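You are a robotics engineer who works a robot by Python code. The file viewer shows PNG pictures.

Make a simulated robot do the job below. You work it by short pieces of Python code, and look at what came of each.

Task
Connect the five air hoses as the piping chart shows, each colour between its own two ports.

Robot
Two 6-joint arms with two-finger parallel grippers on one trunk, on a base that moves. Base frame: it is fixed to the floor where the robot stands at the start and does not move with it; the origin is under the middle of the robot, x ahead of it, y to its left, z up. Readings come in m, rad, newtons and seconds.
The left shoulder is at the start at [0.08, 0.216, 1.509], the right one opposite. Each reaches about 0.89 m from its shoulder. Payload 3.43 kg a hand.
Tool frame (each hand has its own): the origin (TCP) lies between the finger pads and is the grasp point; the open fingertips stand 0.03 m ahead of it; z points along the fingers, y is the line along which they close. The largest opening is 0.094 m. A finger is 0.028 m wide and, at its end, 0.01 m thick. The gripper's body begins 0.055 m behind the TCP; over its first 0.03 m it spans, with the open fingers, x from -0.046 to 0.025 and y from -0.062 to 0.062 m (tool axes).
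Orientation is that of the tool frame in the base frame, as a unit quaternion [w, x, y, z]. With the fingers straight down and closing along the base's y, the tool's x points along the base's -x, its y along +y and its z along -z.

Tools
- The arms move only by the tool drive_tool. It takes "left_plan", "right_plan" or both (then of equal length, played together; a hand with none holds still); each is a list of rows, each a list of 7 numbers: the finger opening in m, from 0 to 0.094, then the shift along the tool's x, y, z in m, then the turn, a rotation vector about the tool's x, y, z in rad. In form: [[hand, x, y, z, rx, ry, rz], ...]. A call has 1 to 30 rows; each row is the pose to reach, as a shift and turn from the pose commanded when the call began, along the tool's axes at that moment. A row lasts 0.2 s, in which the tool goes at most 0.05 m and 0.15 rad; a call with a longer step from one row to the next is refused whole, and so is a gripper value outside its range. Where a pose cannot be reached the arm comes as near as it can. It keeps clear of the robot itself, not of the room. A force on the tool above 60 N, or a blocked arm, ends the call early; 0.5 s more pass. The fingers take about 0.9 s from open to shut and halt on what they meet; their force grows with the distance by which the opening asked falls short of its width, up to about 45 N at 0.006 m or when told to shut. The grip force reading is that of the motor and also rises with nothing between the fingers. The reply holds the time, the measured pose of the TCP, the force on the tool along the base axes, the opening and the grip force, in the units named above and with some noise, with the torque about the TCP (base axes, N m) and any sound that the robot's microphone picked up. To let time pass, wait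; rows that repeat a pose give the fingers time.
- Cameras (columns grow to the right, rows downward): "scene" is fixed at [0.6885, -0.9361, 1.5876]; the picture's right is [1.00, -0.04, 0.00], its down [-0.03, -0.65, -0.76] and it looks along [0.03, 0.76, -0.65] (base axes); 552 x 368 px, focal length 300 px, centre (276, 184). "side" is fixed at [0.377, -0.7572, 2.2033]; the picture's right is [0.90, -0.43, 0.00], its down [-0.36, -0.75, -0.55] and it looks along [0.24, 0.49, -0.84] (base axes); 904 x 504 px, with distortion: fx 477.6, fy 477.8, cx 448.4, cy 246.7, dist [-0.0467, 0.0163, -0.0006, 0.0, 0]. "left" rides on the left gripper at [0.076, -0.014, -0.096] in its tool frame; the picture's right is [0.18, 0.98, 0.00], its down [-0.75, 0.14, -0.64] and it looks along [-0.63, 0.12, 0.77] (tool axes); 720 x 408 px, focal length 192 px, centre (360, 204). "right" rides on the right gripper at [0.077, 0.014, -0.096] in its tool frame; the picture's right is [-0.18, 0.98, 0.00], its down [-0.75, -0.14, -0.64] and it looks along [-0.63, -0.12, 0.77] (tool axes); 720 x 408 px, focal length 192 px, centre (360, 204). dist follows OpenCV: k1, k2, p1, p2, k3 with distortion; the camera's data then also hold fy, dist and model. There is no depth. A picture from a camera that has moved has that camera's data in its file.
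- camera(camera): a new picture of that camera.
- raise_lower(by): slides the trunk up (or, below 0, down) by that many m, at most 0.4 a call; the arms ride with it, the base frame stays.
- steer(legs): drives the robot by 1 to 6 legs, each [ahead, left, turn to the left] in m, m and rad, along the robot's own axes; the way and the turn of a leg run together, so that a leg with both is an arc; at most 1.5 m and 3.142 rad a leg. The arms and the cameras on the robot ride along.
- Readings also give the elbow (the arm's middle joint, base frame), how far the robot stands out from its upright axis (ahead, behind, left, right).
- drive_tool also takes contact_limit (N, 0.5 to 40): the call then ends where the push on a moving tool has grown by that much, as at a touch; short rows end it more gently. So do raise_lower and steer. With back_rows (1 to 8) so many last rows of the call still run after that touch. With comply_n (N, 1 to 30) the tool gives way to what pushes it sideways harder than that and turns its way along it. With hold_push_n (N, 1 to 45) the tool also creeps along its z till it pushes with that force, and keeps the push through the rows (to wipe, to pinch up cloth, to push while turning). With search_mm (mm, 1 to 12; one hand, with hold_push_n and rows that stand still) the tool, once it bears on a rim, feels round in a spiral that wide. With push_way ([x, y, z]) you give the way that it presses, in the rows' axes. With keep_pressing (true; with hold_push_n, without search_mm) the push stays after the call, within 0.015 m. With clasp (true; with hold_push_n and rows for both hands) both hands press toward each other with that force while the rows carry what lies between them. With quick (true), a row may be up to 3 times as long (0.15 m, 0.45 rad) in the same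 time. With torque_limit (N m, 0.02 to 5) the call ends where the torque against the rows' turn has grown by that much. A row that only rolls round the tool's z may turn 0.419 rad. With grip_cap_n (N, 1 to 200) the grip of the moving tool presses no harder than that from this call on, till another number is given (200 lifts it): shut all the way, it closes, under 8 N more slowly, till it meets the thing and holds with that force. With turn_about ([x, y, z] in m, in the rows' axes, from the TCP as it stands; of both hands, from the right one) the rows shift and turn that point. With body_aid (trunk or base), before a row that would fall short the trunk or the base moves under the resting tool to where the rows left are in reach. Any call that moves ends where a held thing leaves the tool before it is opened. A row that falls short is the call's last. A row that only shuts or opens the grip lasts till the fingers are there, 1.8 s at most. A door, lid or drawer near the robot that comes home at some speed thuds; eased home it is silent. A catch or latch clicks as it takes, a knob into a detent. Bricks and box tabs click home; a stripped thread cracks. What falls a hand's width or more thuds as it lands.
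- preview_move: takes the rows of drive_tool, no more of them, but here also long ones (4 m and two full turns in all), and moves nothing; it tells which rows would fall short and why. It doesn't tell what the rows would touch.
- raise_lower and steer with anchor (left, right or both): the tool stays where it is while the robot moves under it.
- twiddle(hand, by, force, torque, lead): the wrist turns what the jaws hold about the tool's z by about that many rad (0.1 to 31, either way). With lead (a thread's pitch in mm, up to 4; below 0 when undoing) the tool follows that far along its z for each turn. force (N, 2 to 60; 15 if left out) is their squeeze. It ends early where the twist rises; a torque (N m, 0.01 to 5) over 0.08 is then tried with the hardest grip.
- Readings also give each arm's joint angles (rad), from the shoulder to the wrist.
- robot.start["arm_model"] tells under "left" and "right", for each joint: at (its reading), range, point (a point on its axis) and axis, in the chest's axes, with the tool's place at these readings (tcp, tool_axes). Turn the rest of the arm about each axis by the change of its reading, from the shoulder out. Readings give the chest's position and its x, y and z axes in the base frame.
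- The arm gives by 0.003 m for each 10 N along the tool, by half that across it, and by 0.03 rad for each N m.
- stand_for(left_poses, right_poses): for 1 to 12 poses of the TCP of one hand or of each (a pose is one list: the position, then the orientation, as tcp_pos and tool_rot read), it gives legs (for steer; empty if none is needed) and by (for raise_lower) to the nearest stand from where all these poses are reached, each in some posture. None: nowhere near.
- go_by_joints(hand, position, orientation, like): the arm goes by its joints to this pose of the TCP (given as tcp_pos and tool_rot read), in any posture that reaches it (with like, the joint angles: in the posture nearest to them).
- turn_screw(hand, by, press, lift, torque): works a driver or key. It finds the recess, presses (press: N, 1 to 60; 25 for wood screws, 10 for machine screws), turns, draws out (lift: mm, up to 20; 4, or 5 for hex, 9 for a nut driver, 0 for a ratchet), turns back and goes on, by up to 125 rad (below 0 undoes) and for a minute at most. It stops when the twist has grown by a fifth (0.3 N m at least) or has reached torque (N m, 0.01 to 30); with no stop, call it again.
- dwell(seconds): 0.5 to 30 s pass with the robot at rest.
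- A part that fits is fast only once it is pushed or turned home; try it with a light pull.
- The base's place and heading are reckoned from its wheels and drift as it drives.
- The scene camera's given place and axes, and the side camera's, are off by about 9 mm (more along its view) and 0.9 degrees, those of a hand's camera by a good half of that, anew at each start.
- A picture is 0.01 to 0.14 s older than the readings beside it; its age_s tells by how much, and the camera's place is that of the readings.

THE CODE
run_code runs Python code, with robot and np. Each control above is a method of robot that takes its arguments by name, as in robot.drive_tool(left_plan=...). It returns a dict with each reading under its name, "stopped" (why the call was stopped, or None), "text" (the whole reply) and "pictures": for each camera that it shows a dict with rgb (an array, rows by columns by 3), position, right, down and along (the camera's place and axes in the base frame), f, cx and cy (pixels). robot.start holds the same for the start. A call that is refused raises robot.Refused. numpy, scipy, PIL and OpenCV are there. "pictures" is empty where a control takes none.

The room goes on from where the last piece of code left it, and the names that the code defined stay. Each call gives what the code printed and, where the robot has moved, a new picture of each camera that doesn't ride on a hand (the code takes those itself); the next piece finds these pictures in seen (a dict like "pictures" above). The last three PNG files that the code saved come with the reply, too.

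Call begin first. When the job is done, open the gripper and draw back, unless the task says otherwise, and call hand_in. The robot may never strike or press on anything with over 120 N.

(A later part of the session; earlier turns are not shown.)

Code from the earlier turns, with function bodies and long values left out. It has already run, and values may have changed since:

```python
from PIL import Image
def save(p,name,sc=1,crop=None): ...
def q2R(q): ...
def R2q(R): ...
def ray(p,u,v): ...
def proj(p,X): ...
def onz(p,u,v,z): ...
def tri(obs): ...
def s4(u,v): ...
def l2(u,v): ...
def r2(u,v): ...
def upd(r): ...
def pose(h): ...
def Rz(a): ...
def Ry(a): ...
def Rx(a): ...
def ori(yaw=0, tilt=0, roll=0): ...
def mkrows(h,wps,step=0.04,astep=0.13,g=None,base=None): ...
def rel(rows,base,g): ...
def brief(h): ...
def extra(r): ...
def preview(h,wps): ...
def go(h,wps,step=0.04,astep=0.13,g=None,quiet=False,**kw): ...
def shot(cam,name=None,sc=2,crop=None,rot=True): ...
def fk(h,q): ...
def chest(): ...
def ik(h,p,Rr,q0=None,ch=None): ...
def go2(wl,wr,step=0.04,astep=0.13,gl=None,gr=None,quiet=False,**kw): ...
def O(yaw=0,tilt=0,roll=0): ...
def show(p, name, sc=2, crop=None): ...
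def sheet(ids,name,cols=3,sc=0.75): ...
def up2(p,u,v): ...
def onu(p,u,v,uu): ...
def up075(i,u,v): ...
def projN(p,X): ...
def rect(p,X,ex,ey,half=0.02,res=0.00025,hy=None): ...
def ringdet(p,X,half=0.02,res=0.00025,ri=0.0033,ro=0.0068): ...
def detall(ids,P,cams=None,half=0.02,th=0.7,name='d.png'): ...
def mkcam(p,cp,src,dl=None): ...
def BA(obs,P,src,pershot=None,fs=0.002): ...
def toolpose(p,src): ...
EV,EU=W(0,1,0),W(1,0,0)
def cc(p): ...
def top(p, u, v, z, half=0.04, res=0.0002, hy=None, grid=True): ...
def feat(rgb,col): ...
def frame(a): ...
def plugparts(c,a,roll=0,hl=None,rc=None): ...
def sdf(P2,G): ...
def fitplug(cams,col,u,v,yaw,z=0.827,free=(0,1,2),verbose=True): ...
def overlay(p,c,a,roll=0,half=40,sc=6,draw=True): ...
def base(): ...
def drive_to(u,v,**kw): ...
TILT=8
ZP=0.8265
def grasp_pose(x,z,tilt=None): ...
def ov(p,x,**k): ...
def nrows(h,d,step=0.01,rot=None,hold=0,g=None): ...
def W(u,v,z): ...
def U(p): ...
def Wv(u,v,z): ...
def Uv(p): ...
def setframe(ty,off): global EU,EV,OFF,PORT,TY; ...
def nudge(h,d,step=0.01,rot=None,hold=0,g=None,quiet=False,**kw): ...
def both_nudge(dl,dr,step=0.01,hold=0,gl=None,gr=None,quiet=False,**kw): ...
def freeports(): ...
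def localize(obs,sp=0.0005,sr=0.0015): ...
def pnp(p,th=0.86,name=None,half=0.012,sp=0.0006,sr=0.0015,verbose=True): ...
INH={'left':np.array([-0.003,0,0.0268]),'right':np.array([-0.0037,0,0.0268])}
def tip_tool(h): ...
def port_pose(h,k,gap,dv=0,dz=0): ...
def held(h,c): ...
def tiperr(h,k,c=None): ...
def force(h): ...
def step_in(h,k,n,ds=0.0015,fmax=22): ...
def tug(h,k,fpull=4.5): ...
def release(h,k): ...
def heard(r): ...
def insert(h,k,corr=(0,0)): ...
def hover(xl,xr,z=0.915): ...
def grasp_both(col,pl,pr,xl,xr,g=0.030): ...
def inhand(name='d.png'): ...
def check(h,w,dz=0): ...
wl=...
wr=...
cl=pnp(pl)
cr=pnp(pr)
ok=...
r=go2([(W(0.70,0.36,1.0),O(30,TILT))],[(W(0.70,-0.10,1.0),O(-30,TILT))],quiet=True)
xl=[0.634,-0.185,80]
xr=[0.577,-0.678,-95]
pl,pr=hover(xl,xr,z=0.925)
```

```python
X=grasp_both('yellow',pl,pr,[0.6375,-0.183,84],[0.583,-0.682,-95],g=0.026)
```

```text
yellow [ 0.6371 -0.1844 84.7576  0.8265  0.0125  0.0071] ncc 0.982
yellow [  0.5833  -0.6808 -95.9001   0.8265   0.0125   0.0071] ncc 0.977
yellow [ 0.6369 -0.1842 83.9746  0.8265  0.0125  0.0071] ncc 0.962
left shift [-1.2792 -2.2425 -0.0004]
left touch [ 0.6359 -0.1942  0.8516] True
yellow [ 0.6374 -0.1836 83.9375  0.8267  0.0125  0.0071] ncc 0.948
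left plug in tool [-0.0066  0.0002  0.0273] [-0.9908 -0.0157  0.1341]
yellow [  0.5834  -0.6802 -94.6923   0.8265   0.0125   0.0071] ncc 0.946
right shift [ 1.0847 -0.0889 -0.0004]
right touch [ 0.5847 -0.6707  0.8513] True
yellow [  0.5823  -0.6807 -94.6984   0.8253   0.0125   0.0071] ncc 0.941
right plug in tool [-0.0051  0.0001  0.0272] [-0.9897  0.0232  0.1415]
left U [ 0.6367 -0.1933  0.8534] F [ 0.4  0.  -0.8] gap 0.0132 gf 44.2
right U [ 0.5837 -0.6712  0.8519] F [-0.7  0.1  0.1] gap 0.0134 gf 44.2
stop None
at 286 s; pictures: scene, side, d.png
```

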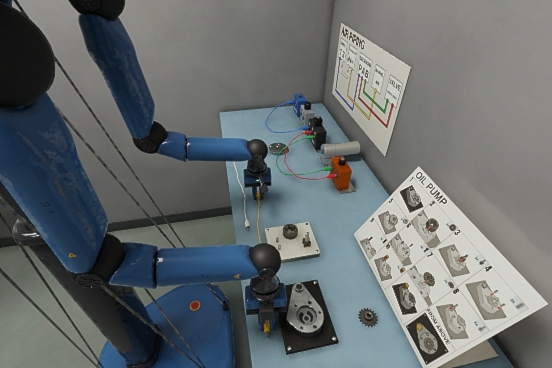

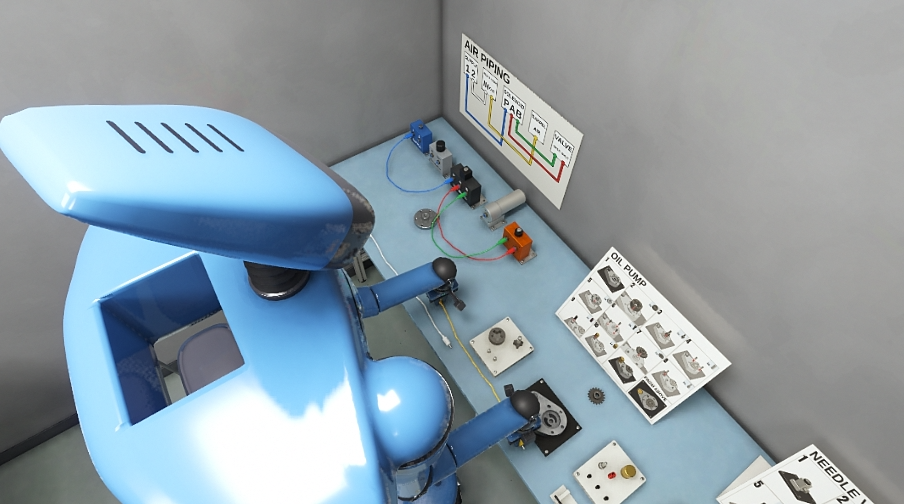

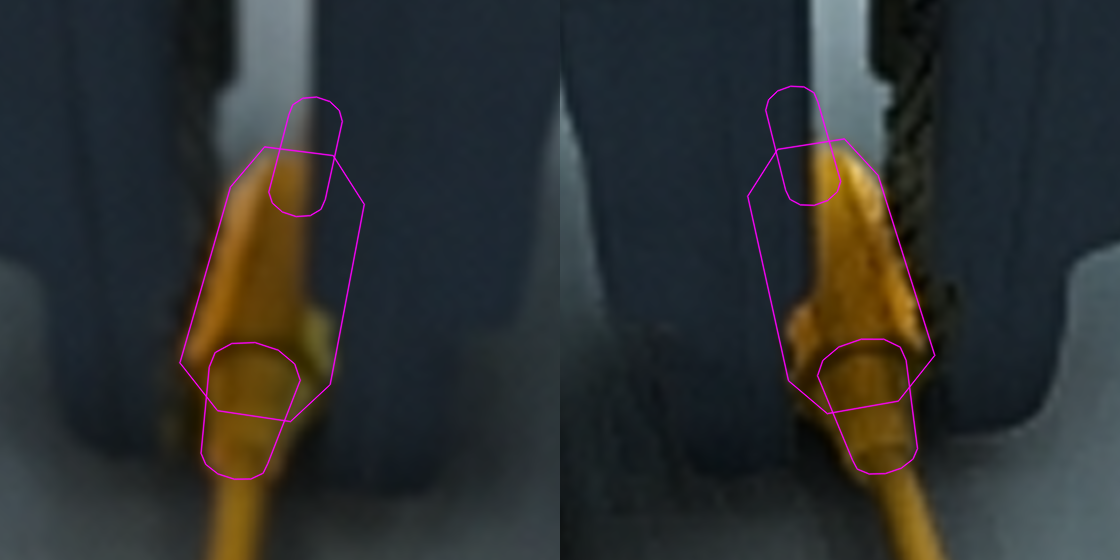

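```python
INH['left'][2]=0.0266;INH['right'][2]=0.0262
wl=[(W(0.636,-0.198,0.88),O(84,TILT)),(W(0.63,-0.215,1.01),O(80,TILT))];wr=[(W(0.583,-0.666,0.88),O(-95,TILT)),(W(0.60,-0.65,1.01),O(-85,TILT))]
check('left',wl);check('right',wr)
r=go2(wl,wr,step=0.025,quiet=True);print(heard(r))
pl=shot('left');pr=shot('right');show(pl,'l.png',1.5);show(pr,'r.png',1.5)
```

```text
left [ 0.636 -0.198  0.88 ] [-0.0678 -0.0652  0.      1.5983 -0.1396 -1.5301  1.5518] 
left [ 0.63  -0.215  1.01 ] [-0.1213 -0.0638  0.      2.0068 -0.1492 -1.9337  1.4764] 
right [ 0.583 -0.666  0.88 ] [ 0.0097 -0.183   0.      1.713  -0.1393 -1.5395  1.6409] 
right [ 0.6  -0.65  1.01] [-0.0448 -0.1318  0.      2.0751 -0.149  -1.932   1.4623]
at 288 s; pictures: scene, side, l.png, r.png
```

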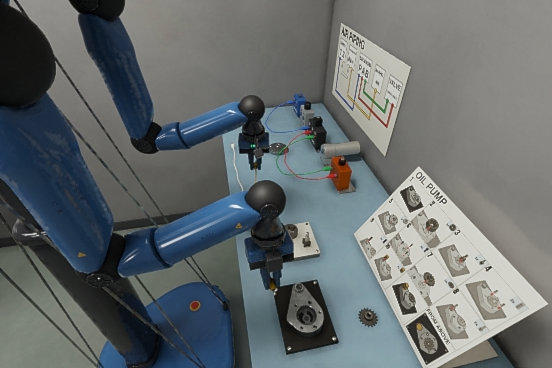

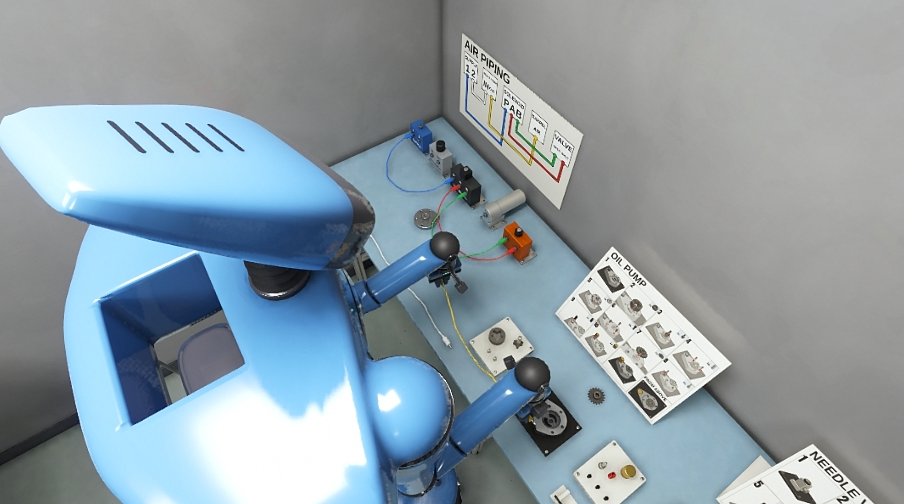

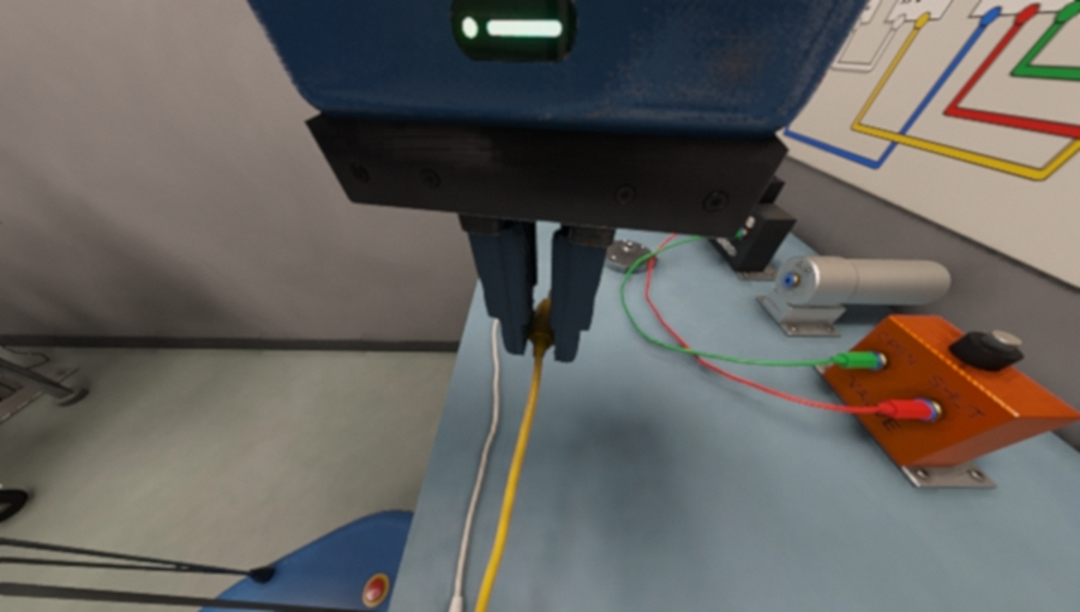

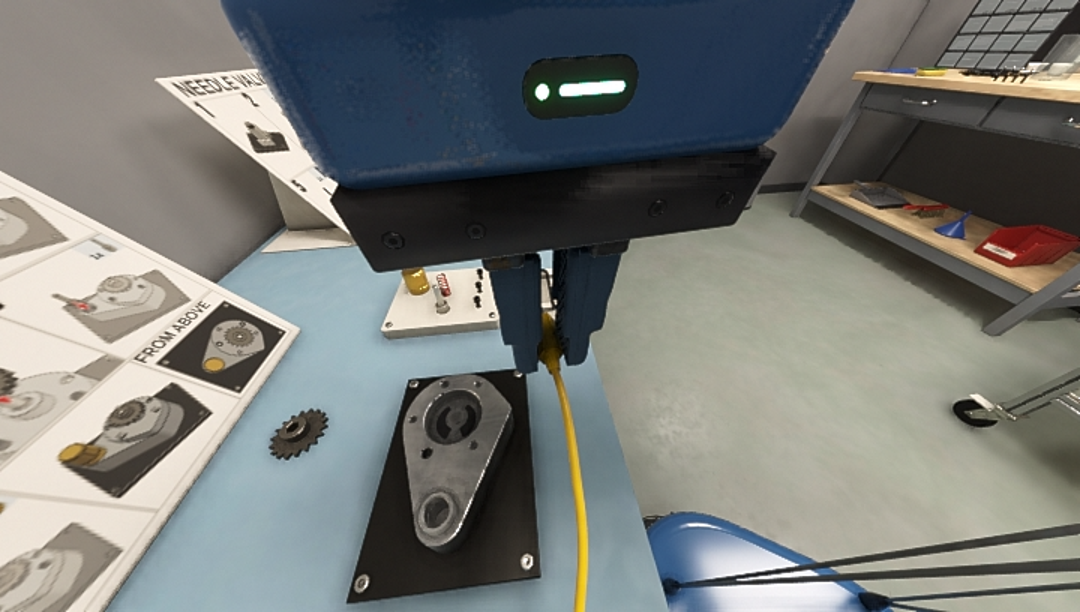

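```python
drive_to(0.29,0.13)
print(U(pose('left')[0]),U(pose('right')[0]))
wl=[(W(0.76,0.31,1.02),O(40,TILT)),(W(0.83,0.30,1.03),O(0,22))];wr=[(W(0.76,-0.06,1.02),O(-40,TILT)),(W(0.83,0.01,1.03),O(0,22))]
r=go2(wl,wr,step=0.03,quiet=True)
upd(robot.raise_lower(by=-0.06))
upd(robot.dwell(seconds=0.5));ids=[shot('left')['id'],shot('right')['id']]
r=go2([(W(0.86,0.26,0.95),O(0,20))],[(W(0.86,0.03,0.95),O(0,20))],step=0.02,quiet=True)
upd(robot.dwell(seconds=0.5));ids+=[shot('left')['id'],shot('right')['id']]
sheet(ids,'l.png',2,1)
obs=detall(ids,freeports(),cams=cc,half=0.022,th=0.86)
```

```text
steer: None  (array([0.2851, 0.1393]), np.float64(-0.9004326669726348)) [0.2667, 0.1787, 1.4941]
[0.6986 0.3341 1.0099] [ 0.666  -0.1004  1.0109]
at 298 s; pictures: scene, side, l.png, d.png
```

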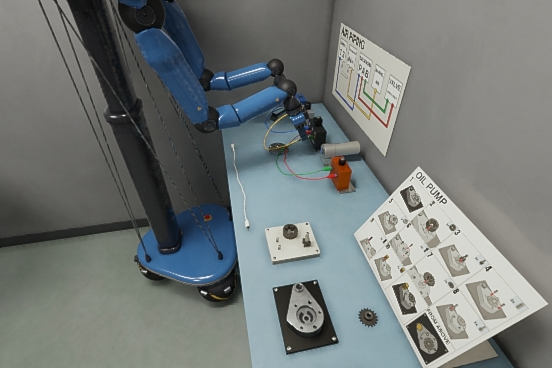

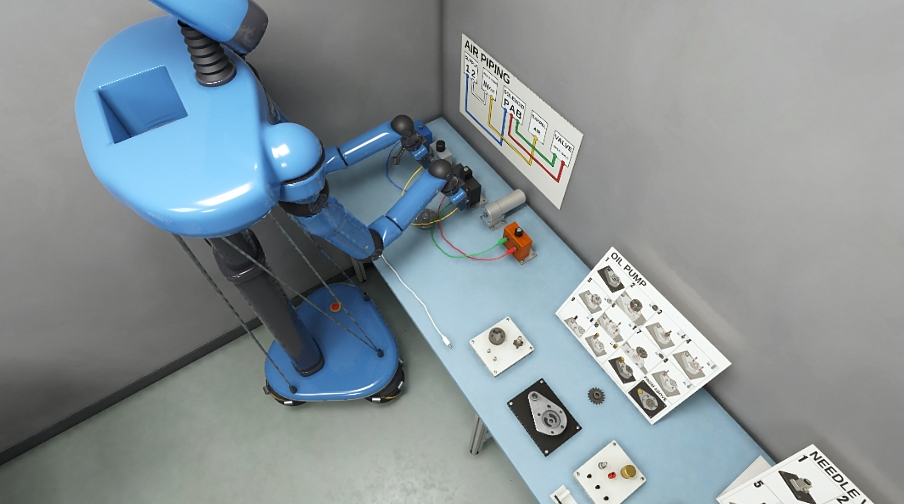

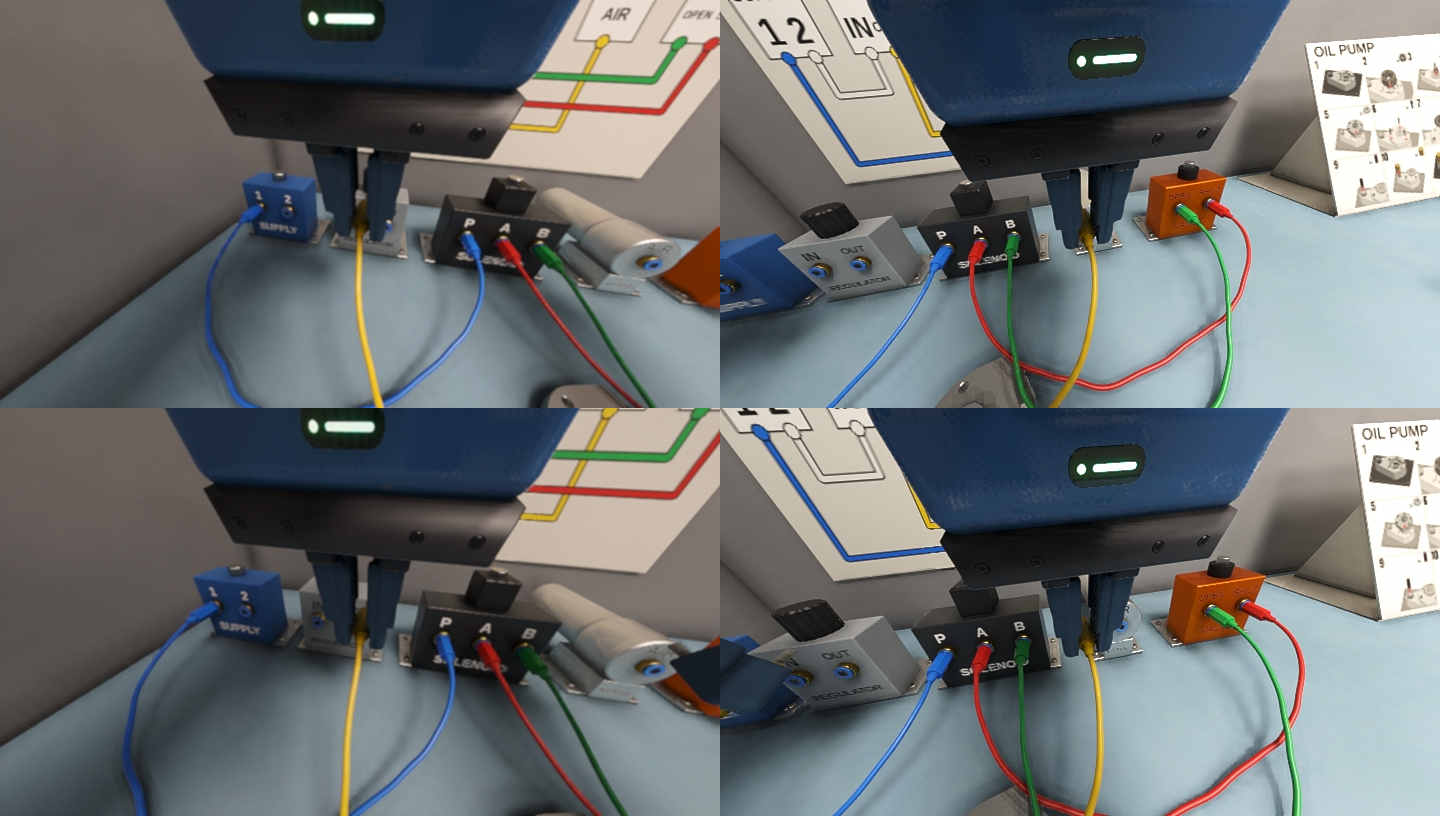

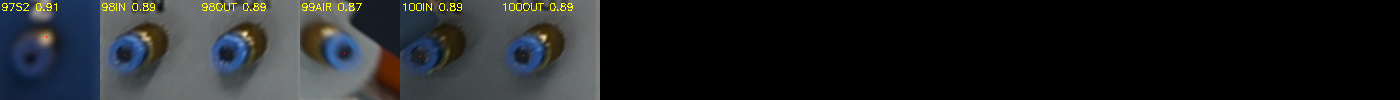

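```python
localize([o for o in obs if o[1]!='S2'])
for a,b in(((0.87,0.205,0.945),(0.87,-0.10,0.945)),((0.87,0.365,0.945),(0.87,0.05,0.945))):
    r=go2([(W(*a),O(0,16))],[(W(*b),O(0,16))],step=0.025,quiet=True)
    upd(robot.dwell(seconds=0.5));ids+=[shot('left')['id'],shot('right')['id']]
obs=detall(ids,freeports(),cams=cc,half=0.0115,th=0.86)
localize(obs)
```

```text
frame shift [-0.0032  0.006   0.0003] 0.33918992854760494 rms 0.05223142662208982 n 5
frame shift [ 0.     -0.0003  0.0001] -0.03582662242889322 rms 0.05685816586670985 n 14
at 304 s; pictures: scene, side, d.png
```

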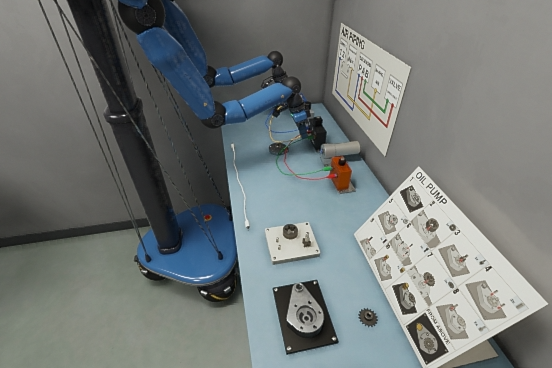

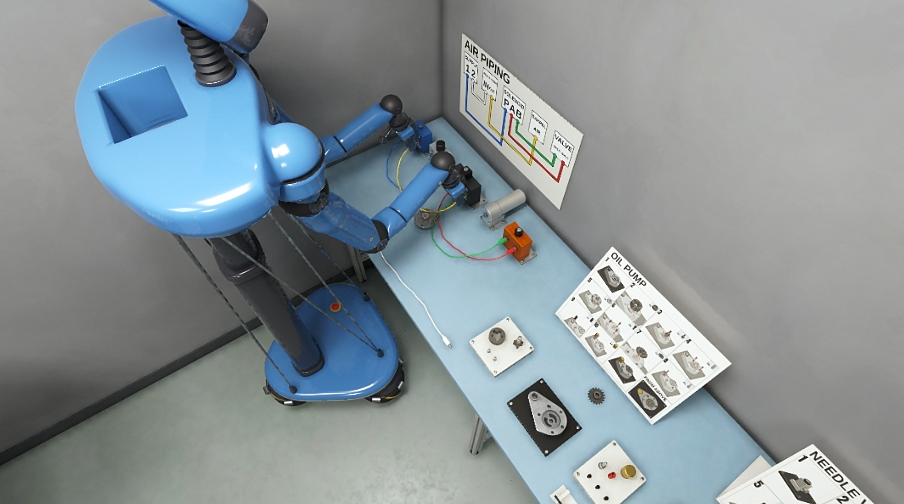

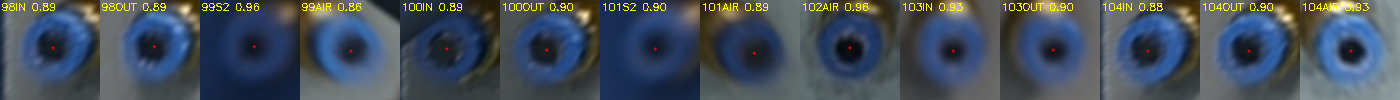

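```python
upd(robot.raise_lower(by=-0.015))
r=go2([(W(0.865,0.275,0.925),O(0,TILT)),port_pose('left','OUT',0.02)],[(W(0.87,0.04,0.94),O(10,20)),(W(0.87,0.05,0.94),O(25,25))],step=0.02,quiet=True)
def sidecheck(h,k):
    o='right' if h=='left' else 'left'
    upd(robot.dwell(seconds=0.7));ph=shot(h);po=shot(o);show(ph,'l.png',1.5);show(po,'r.png',1.5)
    ch=pnp(ph);co=pnp(po);c,a=held(h,ch);print('tip-port',tiperr(h,k,ch),Uv(a))
    Image.fromarray(np.hstack([overlay(co,c,a,half=30,sc=8),overlay(co,c,a,half=30,sc=8,draw=False),overlay(ch,c,a,half=30,sc=8)])).save('d.png')
sidecheck('left','OUT')
```

```text
pnp left ['S2'] [ 0.1939 -0.4528 -0.3519] [-0.3815  0.0378 -0.3285] rms 0.02
pnp right ['OUT', 'AIR'] [-0.2403 -0.416   0.3913] [ 0.0558 -0.0603  0.0783] rms 0.02
tip-port [-0.0217  0.0024  0.0005] [ 1.     -0.0027 -0.0031]
at 308 s; pictures: scene, side, l.png, r.png, d.png
```

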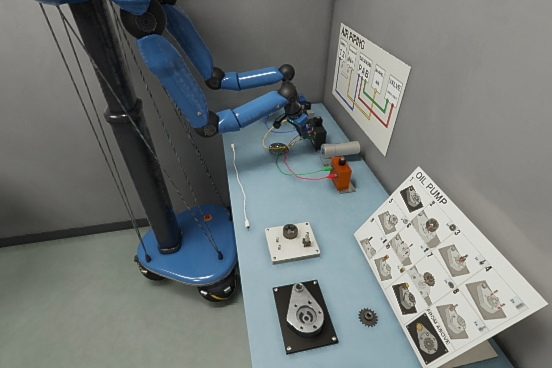

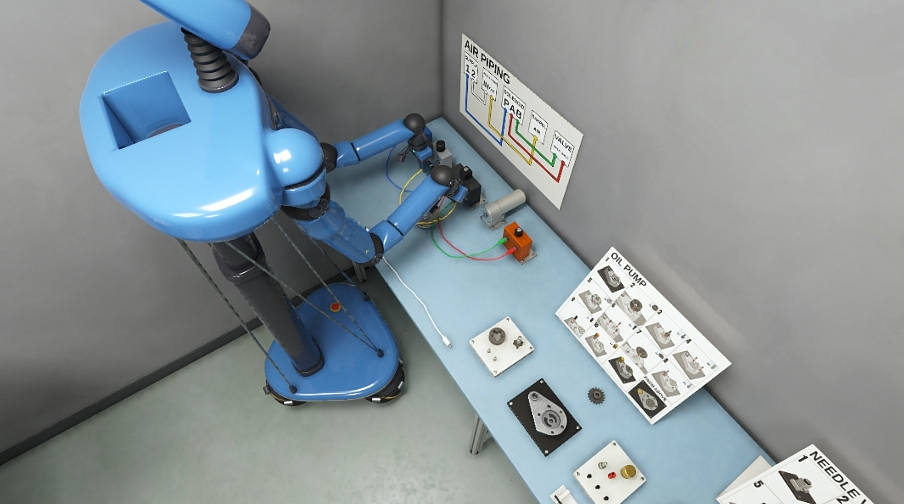

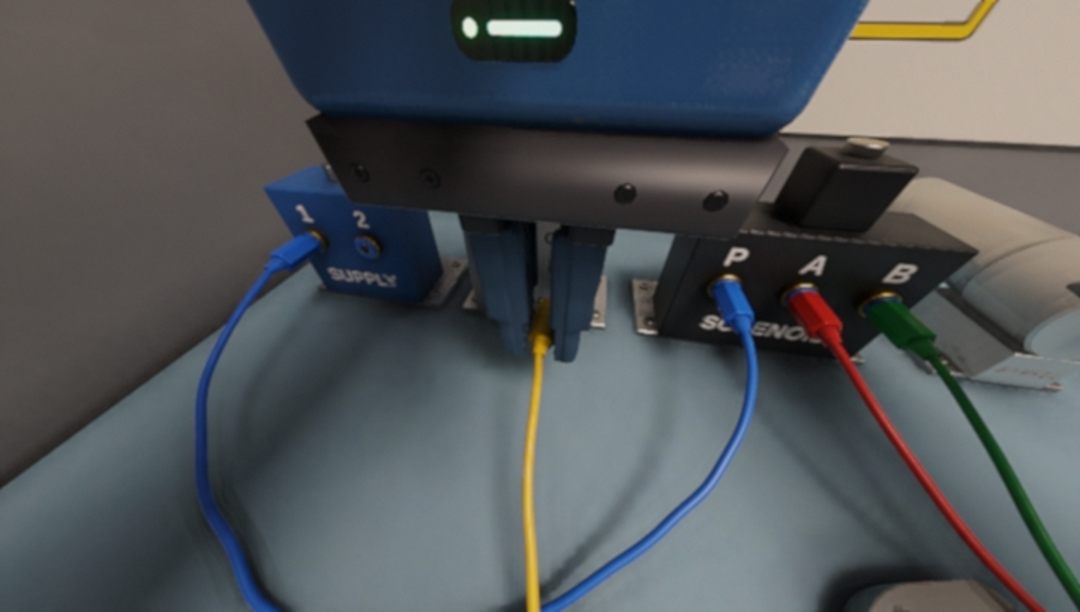

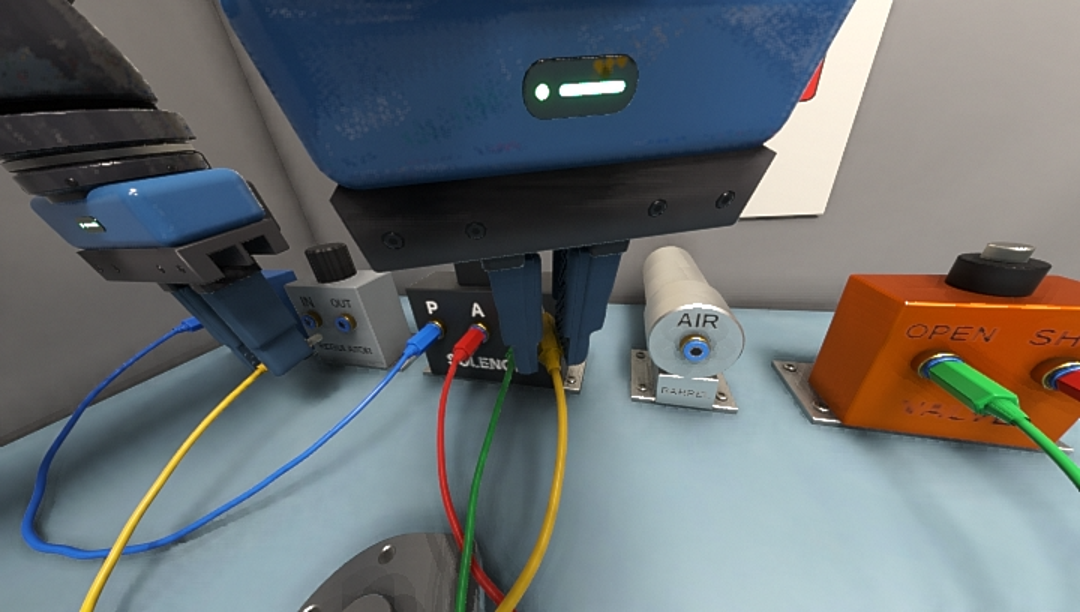

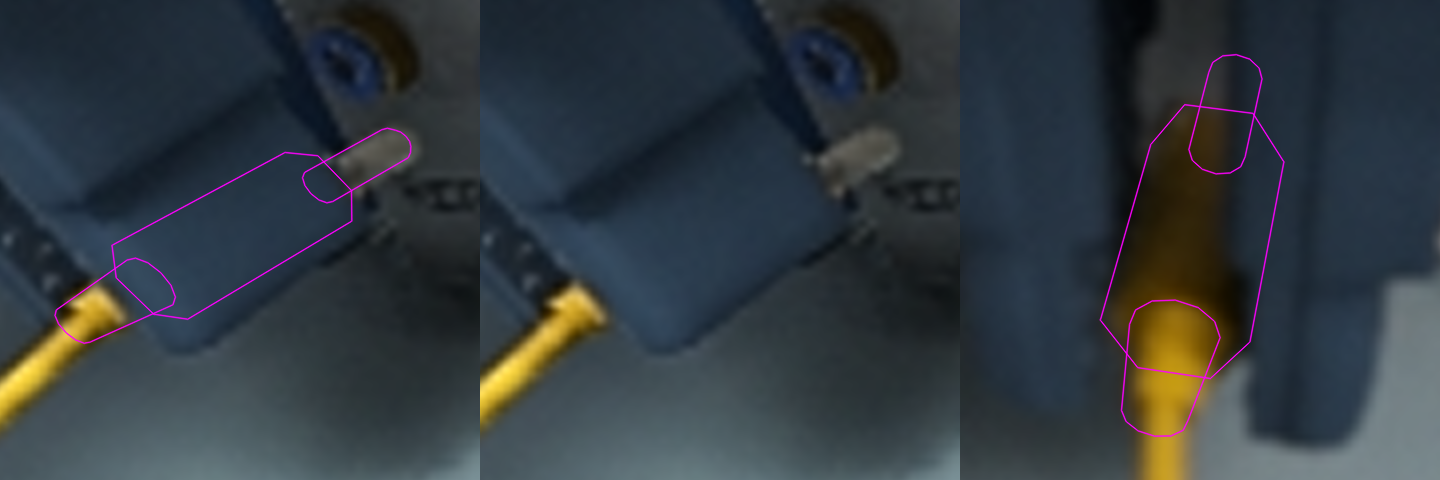

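```python
ok=insert('left','OUT',corr=(0.0003,0.0));print(ok)
if ok:
    release('left','OUT')
    r=go2([(W(0.875,0.24,0.97),O(-10,20)),(W(0.88,0.16,0.95),O(-28,30))],[(W(0.865,-0.02,0.93),O(0,TILT)),port_pose('right','AIR',0.02)],step=0.02,quiet=True,gl=0.04)
    sidecheck('right','AIR')
```

```text
pnp left ['S2'] [ 0.1939 -0.4528 -0.3519] [-0.3815  0.0378 -0.3285] rms 0.02
before [-21.7   2.4   0.5]
pnp left ['S2'] [-0.6235  0.5831  0.0841] [0.1498 0.0932 0.6587] rms 0.03
near [-3.7 -0.5 -0.3] [ 1.1 -1.1  0.2]
0 [-3.6  1.3 -1.4] [ 0.4  0.8 -0.6] 0.0132 
1 [-2.4 -0.  -1.7] [0.2 0.4 0.5] 0.0132 
2 [-0.1 -1.   0.3] [-3.9  0.4  0.7] 0.0132 
3 [2.2 0.8 0.7] [-2.7  1.3  1.8] 0.0132 
4 [2.7 0.6 0.6] [-6.4  1.   2.7] 0.0132 
5 [ 5.5 -0.4  0.5] [-3.5 -0.5  0.9] 0.0132 
6 [6.2 0.5 0.7] [-7.3  0.9  1. ] 0.0132 
7 [6.2 0.4 0.9] [-10.    1.2   2.4] 0.0132 
8 [ 7.6  0.1 -0.2] [-12.1  -0.4   2.6] 0.0132 
9 [ 8.  -0.1  0. ] [-14.    0.6   0.4] 0.0132 
10 [11.1  0.8  0.6] [-11.7   1.    0.7] 0.0132 heard: snap
11 [12.3 -0.3  0.4] [-14.2   1.2   0.8] 0.0132 
tug [12.9 -0.5  0.3] [-10.3   2.9   1.6] 
tug [13.  -0.5  0.5] [-4.1  0.6 -1.1] 
tug [13.  -0.4  0.5] [-2.6 -0.6 -1.7] 
tug [13.  -0.3  0.5] [ 1.5  2.2 -2.6] 
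tug [13.  -0.3  0.5] [ 5.3  0.7 -3.7] 
True
left U [0.91   0.2732 0.9079] F [-0.5 -0.6  0.7] gap 0.0283 gf 0.0 | 
left U [0.8975 0.2722 0.9532] F [ 0.1  0.7 -0.3] gap 0.0283 gf 0.0 | 
pnp right [] [0. 0. 0.] [0. 0. 0.] rms None
pnp left ['IN'] [ 0.0082 -0.2124 -0.204 ] [-0.2934  0.0206 -0.0789] rms 0.01
tip-port [-0.0198  0.0002  0.0006] [ 1.     -0.0008 -0.0012]
at 330 s; pictures: scene, side, l.png, r.png, d.png
```

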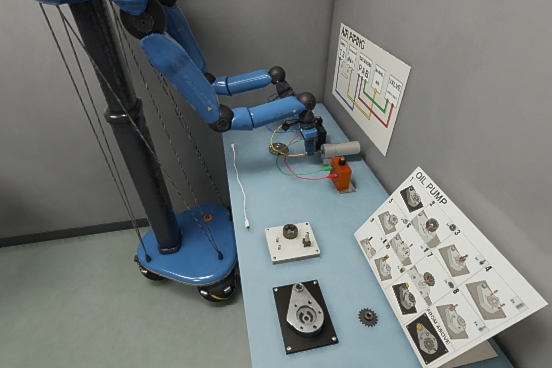

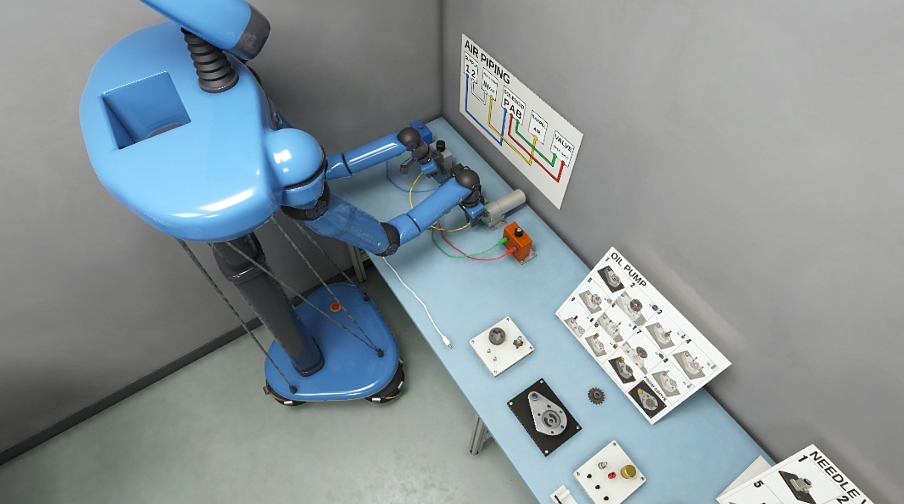

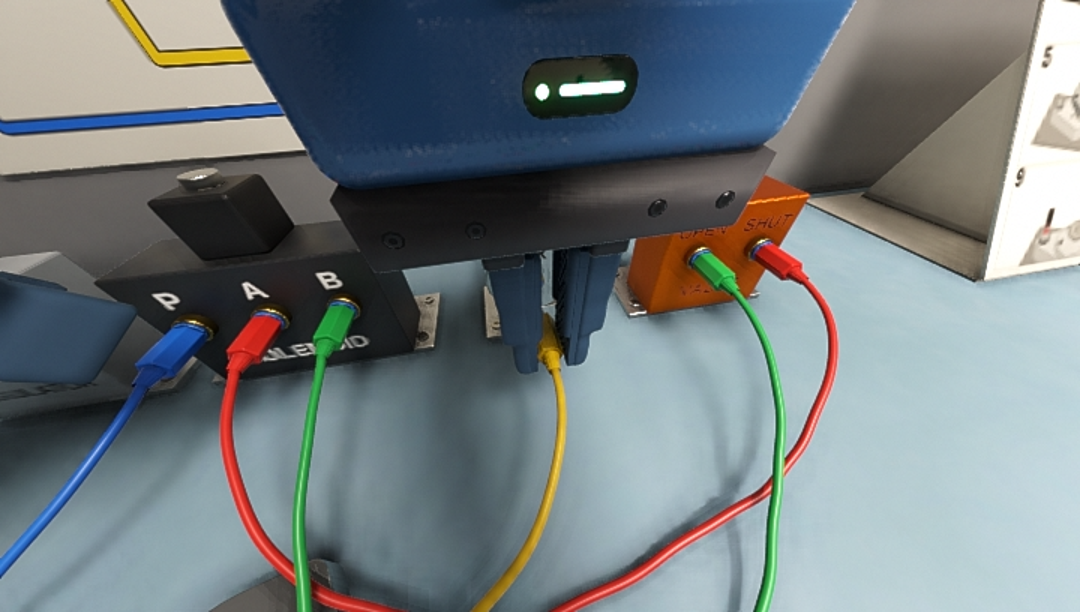

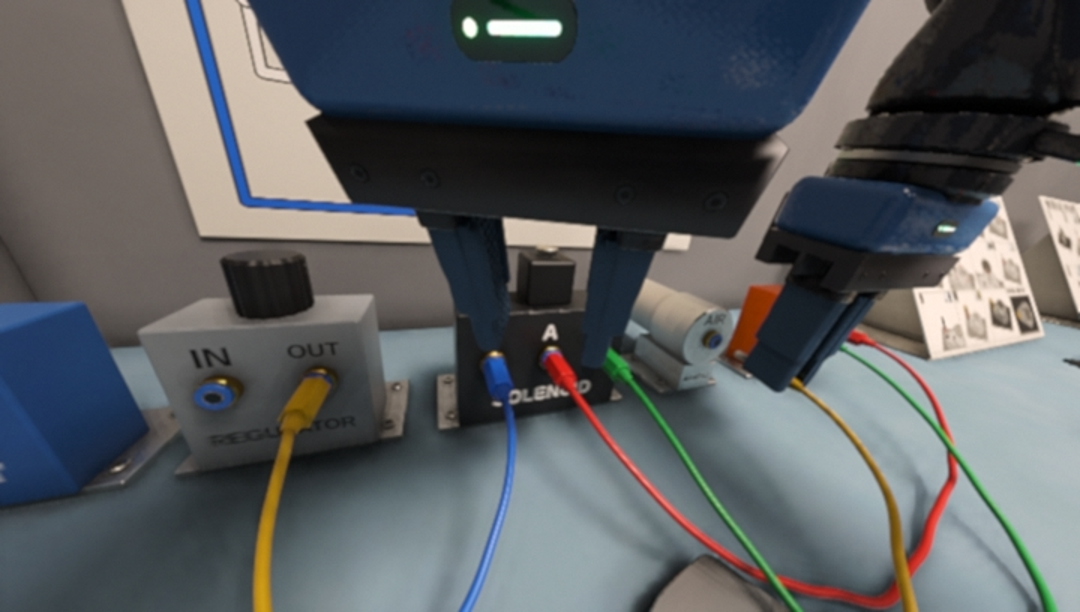

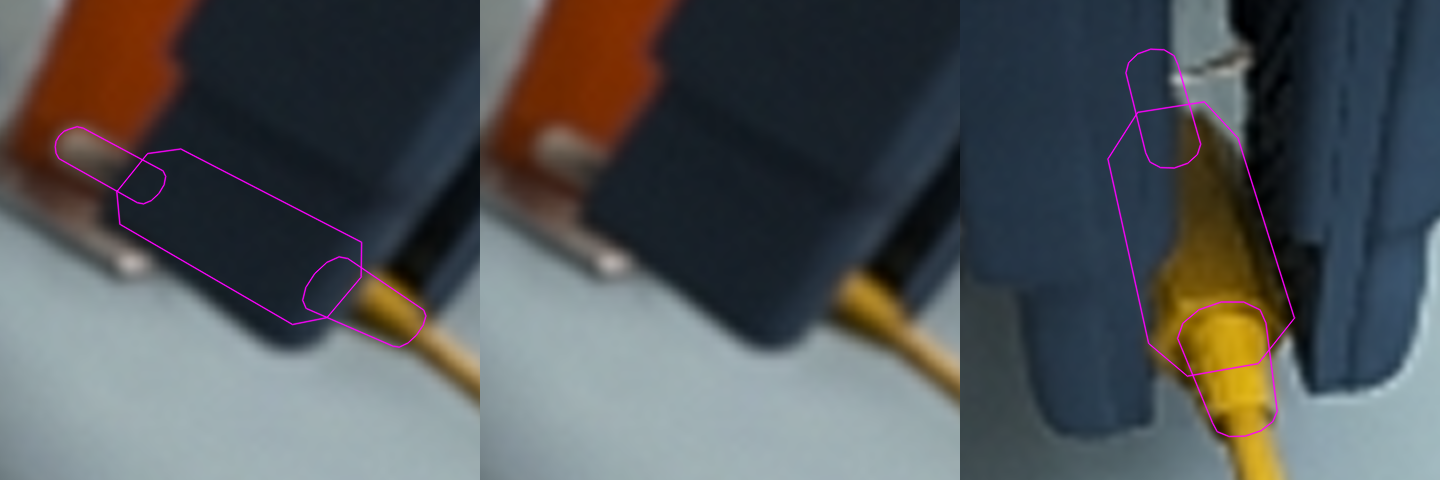

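```python
ok=insert('right','AIR',corr=(0.0,0.0));print(ok)
if ok: release('right','AIR')
```

```text
pnp right [] [0. 0. 0.] [0. 0. 0.] rms None
before [-19.8   0.2   0.6]
pnp right [] [0. 0. 0.] [0. 0. 0.] rms None
near [-4.1 -0.1  0.1] [-0.3 -0.1  0.7]
0 [-1.5  0.4 -0.4] [ 0.2 -0.4  0.2] 0.0134 
1 [-0.3  0.4  0.2] [-0.2 -0.6 -0.1] 0.0134 
2 [ 1.5 -1.2  0.5] [-1.3 -0.   0.7] 0.0134 
3 [ 2.9 -0.5  2.2] [-2.4 -1.3  0. ] 0.0134 
4 [3.3 0.4 1.3] [-4.6 -2.3  2.9] 0.0134 
5 [ 7.  -1.   0.5] [-4.3  1.6  2.6] 0.0134 
6 [7.9 0.2 1.2] [-5.3  0.1  1.6] 0.0134 
7 [ 8.5 -0.6  0.8] [-9.1  0.1  0.5] 0.0134 
8 [ 8.9 -0.4  0.8] [-12.    0.4   0.9] 0.0134 
9 [ 9.3 -0.1  0.2] [-13.7  -0.7   2.5] 0.0134 
10 [13.   0.1  0.8] [-11.3  -1.7   1. ] 0.0134 heard: snap
11 [13.5  0.4  1.1] [-12.8   1.8   1.4] 0.0134 
12 [13.5  0.6  1.1] [-16.1   0.4   1.3] 0.0134 
tug [13.4  0.6  1.2] [-9.4 -0.1  1.2] 
tug [13.4  0.6  1.2] [-3.5 -0.9 -0.5] 
tug [13.5  0.6  1.2] [-2.   0.3 -1.6] 
tug [13.5  0.6  1.2] [-1.2 -1.  -3.8] 
tug [13.4  0.5  1.3] [ 1.8 -0.7 -4.3] 
tug [13.4  0.5  1.2] [ 4.   0.1 -4.5] 
True
right U [ 0.9127 -0.0298  0.9081] F [ 0.4 -0.8  0. ] gap 0.0285 gf 0.0 | 
right U [ 0.9006 -0.0298  0.9537] F [-0.1  0.3 -0.3] gap 0.0285 gf 0.1 |
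at 351 s; pictures: scene, side
```

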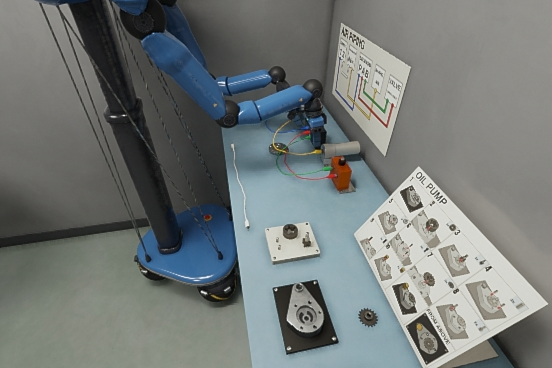

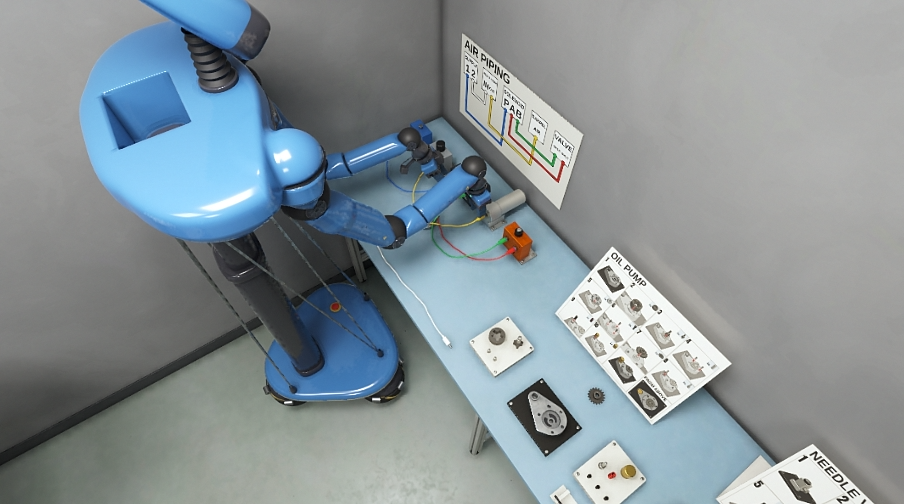

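```python
r=go2([(W(0.86,0.20,0.99),O(-10,15))],[(W(0.86,-0.06,0.98),O(0,TILT))],quiet=True)
upd(robot.raise_lower(by=0.075))
r=go2([(W(0.70,0.37,1.0),O(30,TILT))],[(W(0.70,-0.10,1.0),O(-30,TILT))],quiet=True)
drive_to(0.21,-0.075)
xl=[0.577,0.170,90];xr=[0.577,-0.325,-90]
pl,pr=hover(xl,xr,z=0.92)
```

```text
steer: None  (array([ 0.21  , -0.0777]), np.float64(-0.4016550599081956)) [0.2205, -0.0399, 1.4943]
[0.5755 0.1615 0.9173] [ 0.5776 -0.3162  0.92  ]
at 362 s; pictures: scene, side, d.png, l.png, r.png
```

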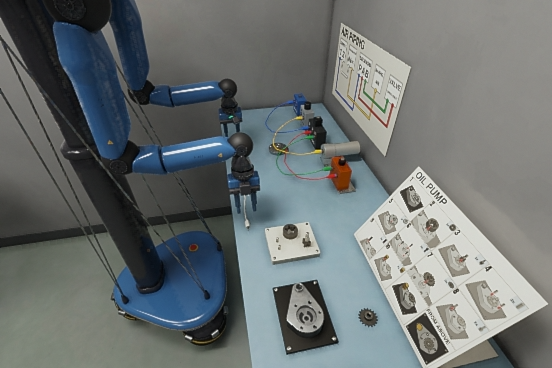

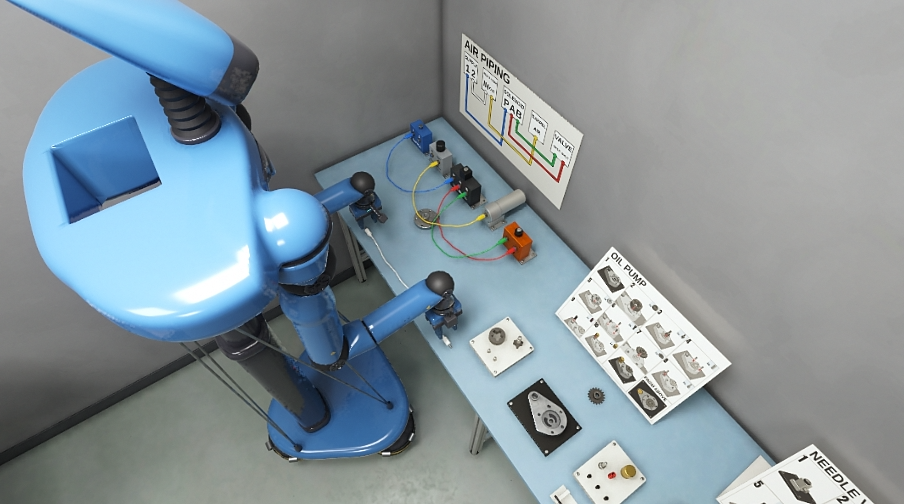

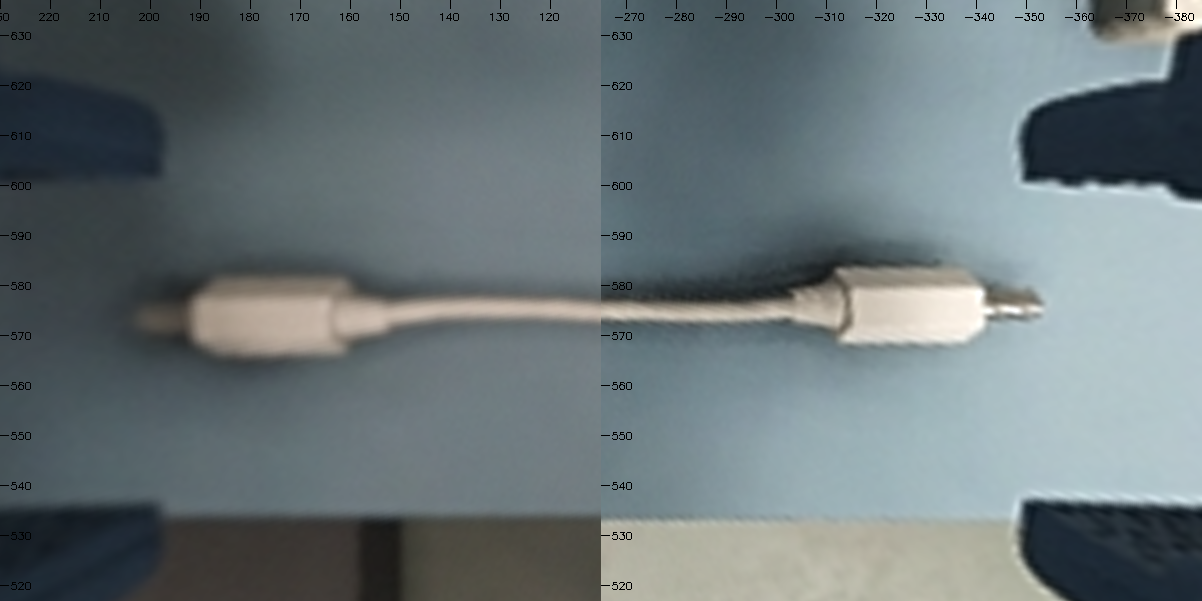

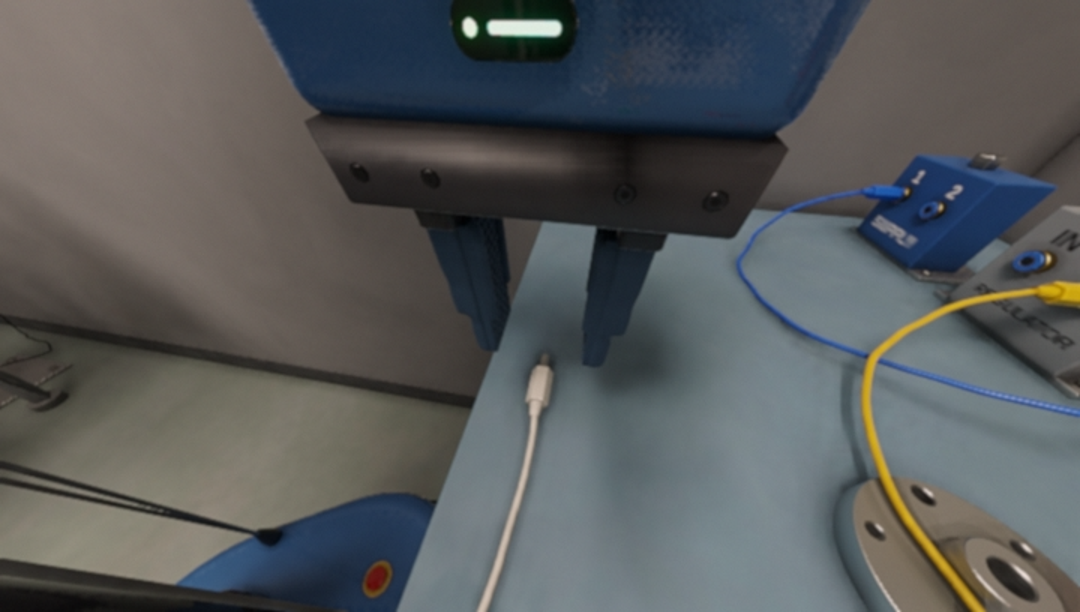

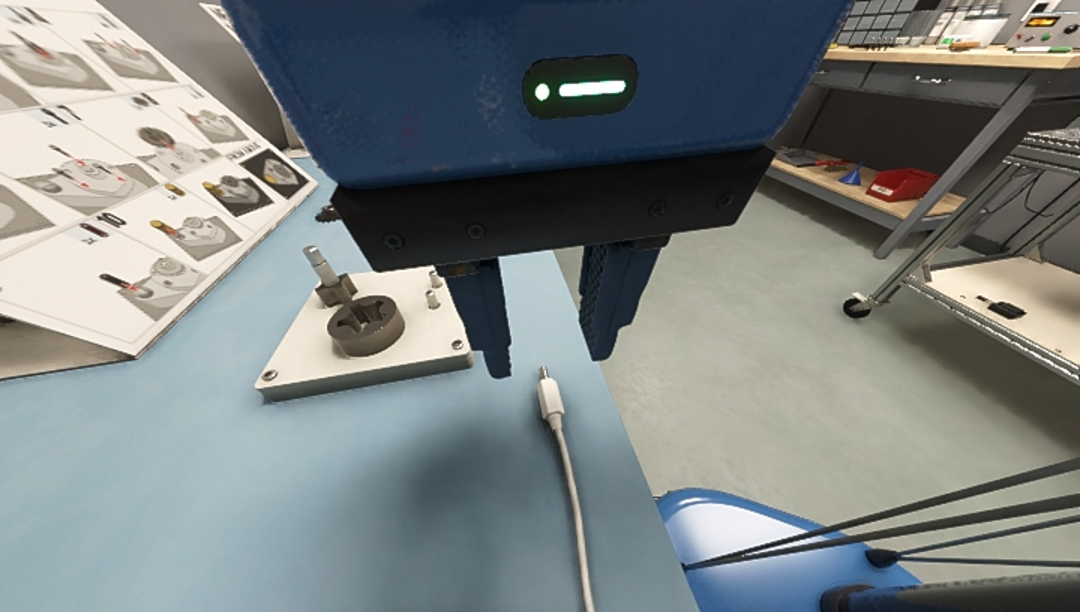

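```python
X=grasp_both('white',pl,pr,[0.574,0.174,90.5],[0.576,-0.325,-90],g=0.028)
```

```text
white [ 0.5735  0.1745 91.7241  0.8265  0.0125  0.0071] ncc 0.974
white [  0.5756  -0.3265 -89.3388   0.8265   0.0125   0.0071] ncc 0.925
white [ 0.5736  0.1718 92.2465  0.8265  0.0125  0.0071] ncc 0.841
left shift [-1.3964 -1.9174 -0.0003]
left touch [0.5743 0.1623 0.8525] True
white [ 0.5738  0.1735 91.5031  0.8262  0.0125  0.0071] ncc 0.806
left plug in tool [-0.0072  0.0006  0.0271] [-0.9908 -0.0046  0.1354]
white [  0.5751  -0.3393 -93.0204   0.8265   0.0125   0.0071] ncc 0.679
right shift [  1.1665 -11.6615  -0.001 ]
too far
at 368 s; pictures: scene, side
```

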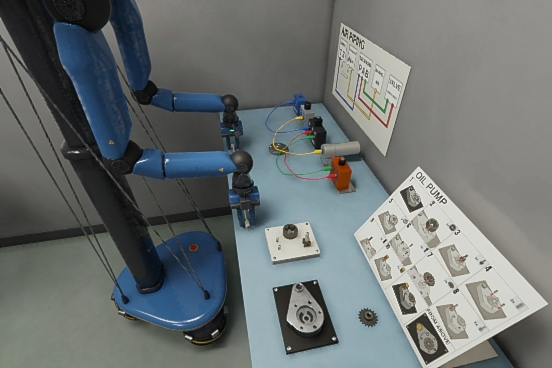

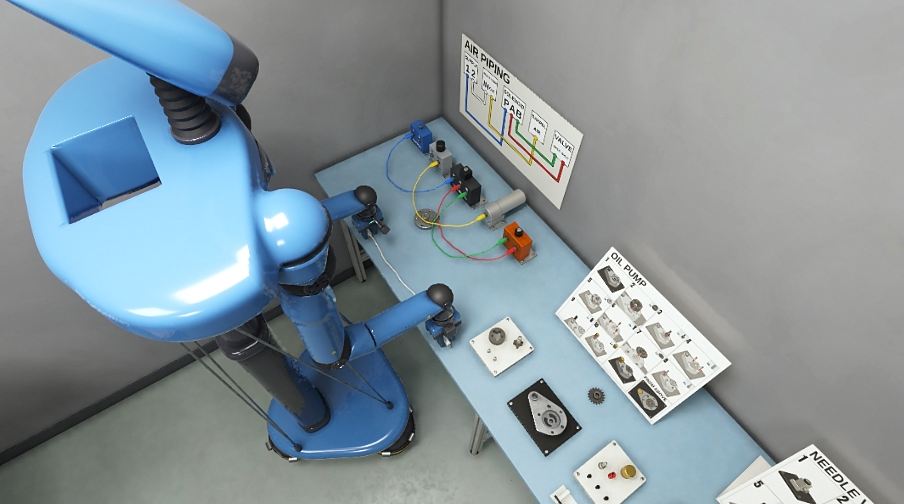

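```python
XL=np.array([0.5735,0.1745,91.5,ZP]);XR=np.array([0.5756,-0.3262,-89.5,ZP])
upd(robot.dwell(seconds=0.5));pl=shot('left');pr=shot('right')
Image.fromarray(np.hstack([ov(pl,XL,half=45,sc=8),ov(pr,XR,half=45,sc=8)])).save('d.png')
for p,x in((pl,XL),(pr,XR)):
    t,Rt=cc(p)['tool'];print(U(t),'plug in tool',Rt.T@(W(x[0],x[1],x[3])-t),Rt.T@Rz(x[2])@EU)
```

```text
[0.5745 0.1626 0.852 ] plug in tool [-0.0083  0.0006  0.0269] [-0.9908 -0.0047  0.1354]
[ 0.5749 -0.3196  0.8599] plug in tool [-0.002   0.0007  0.034 ] [-0.9903 -0.0002  0.1389]
at 368 s; pictures: scene, side, d.png
```

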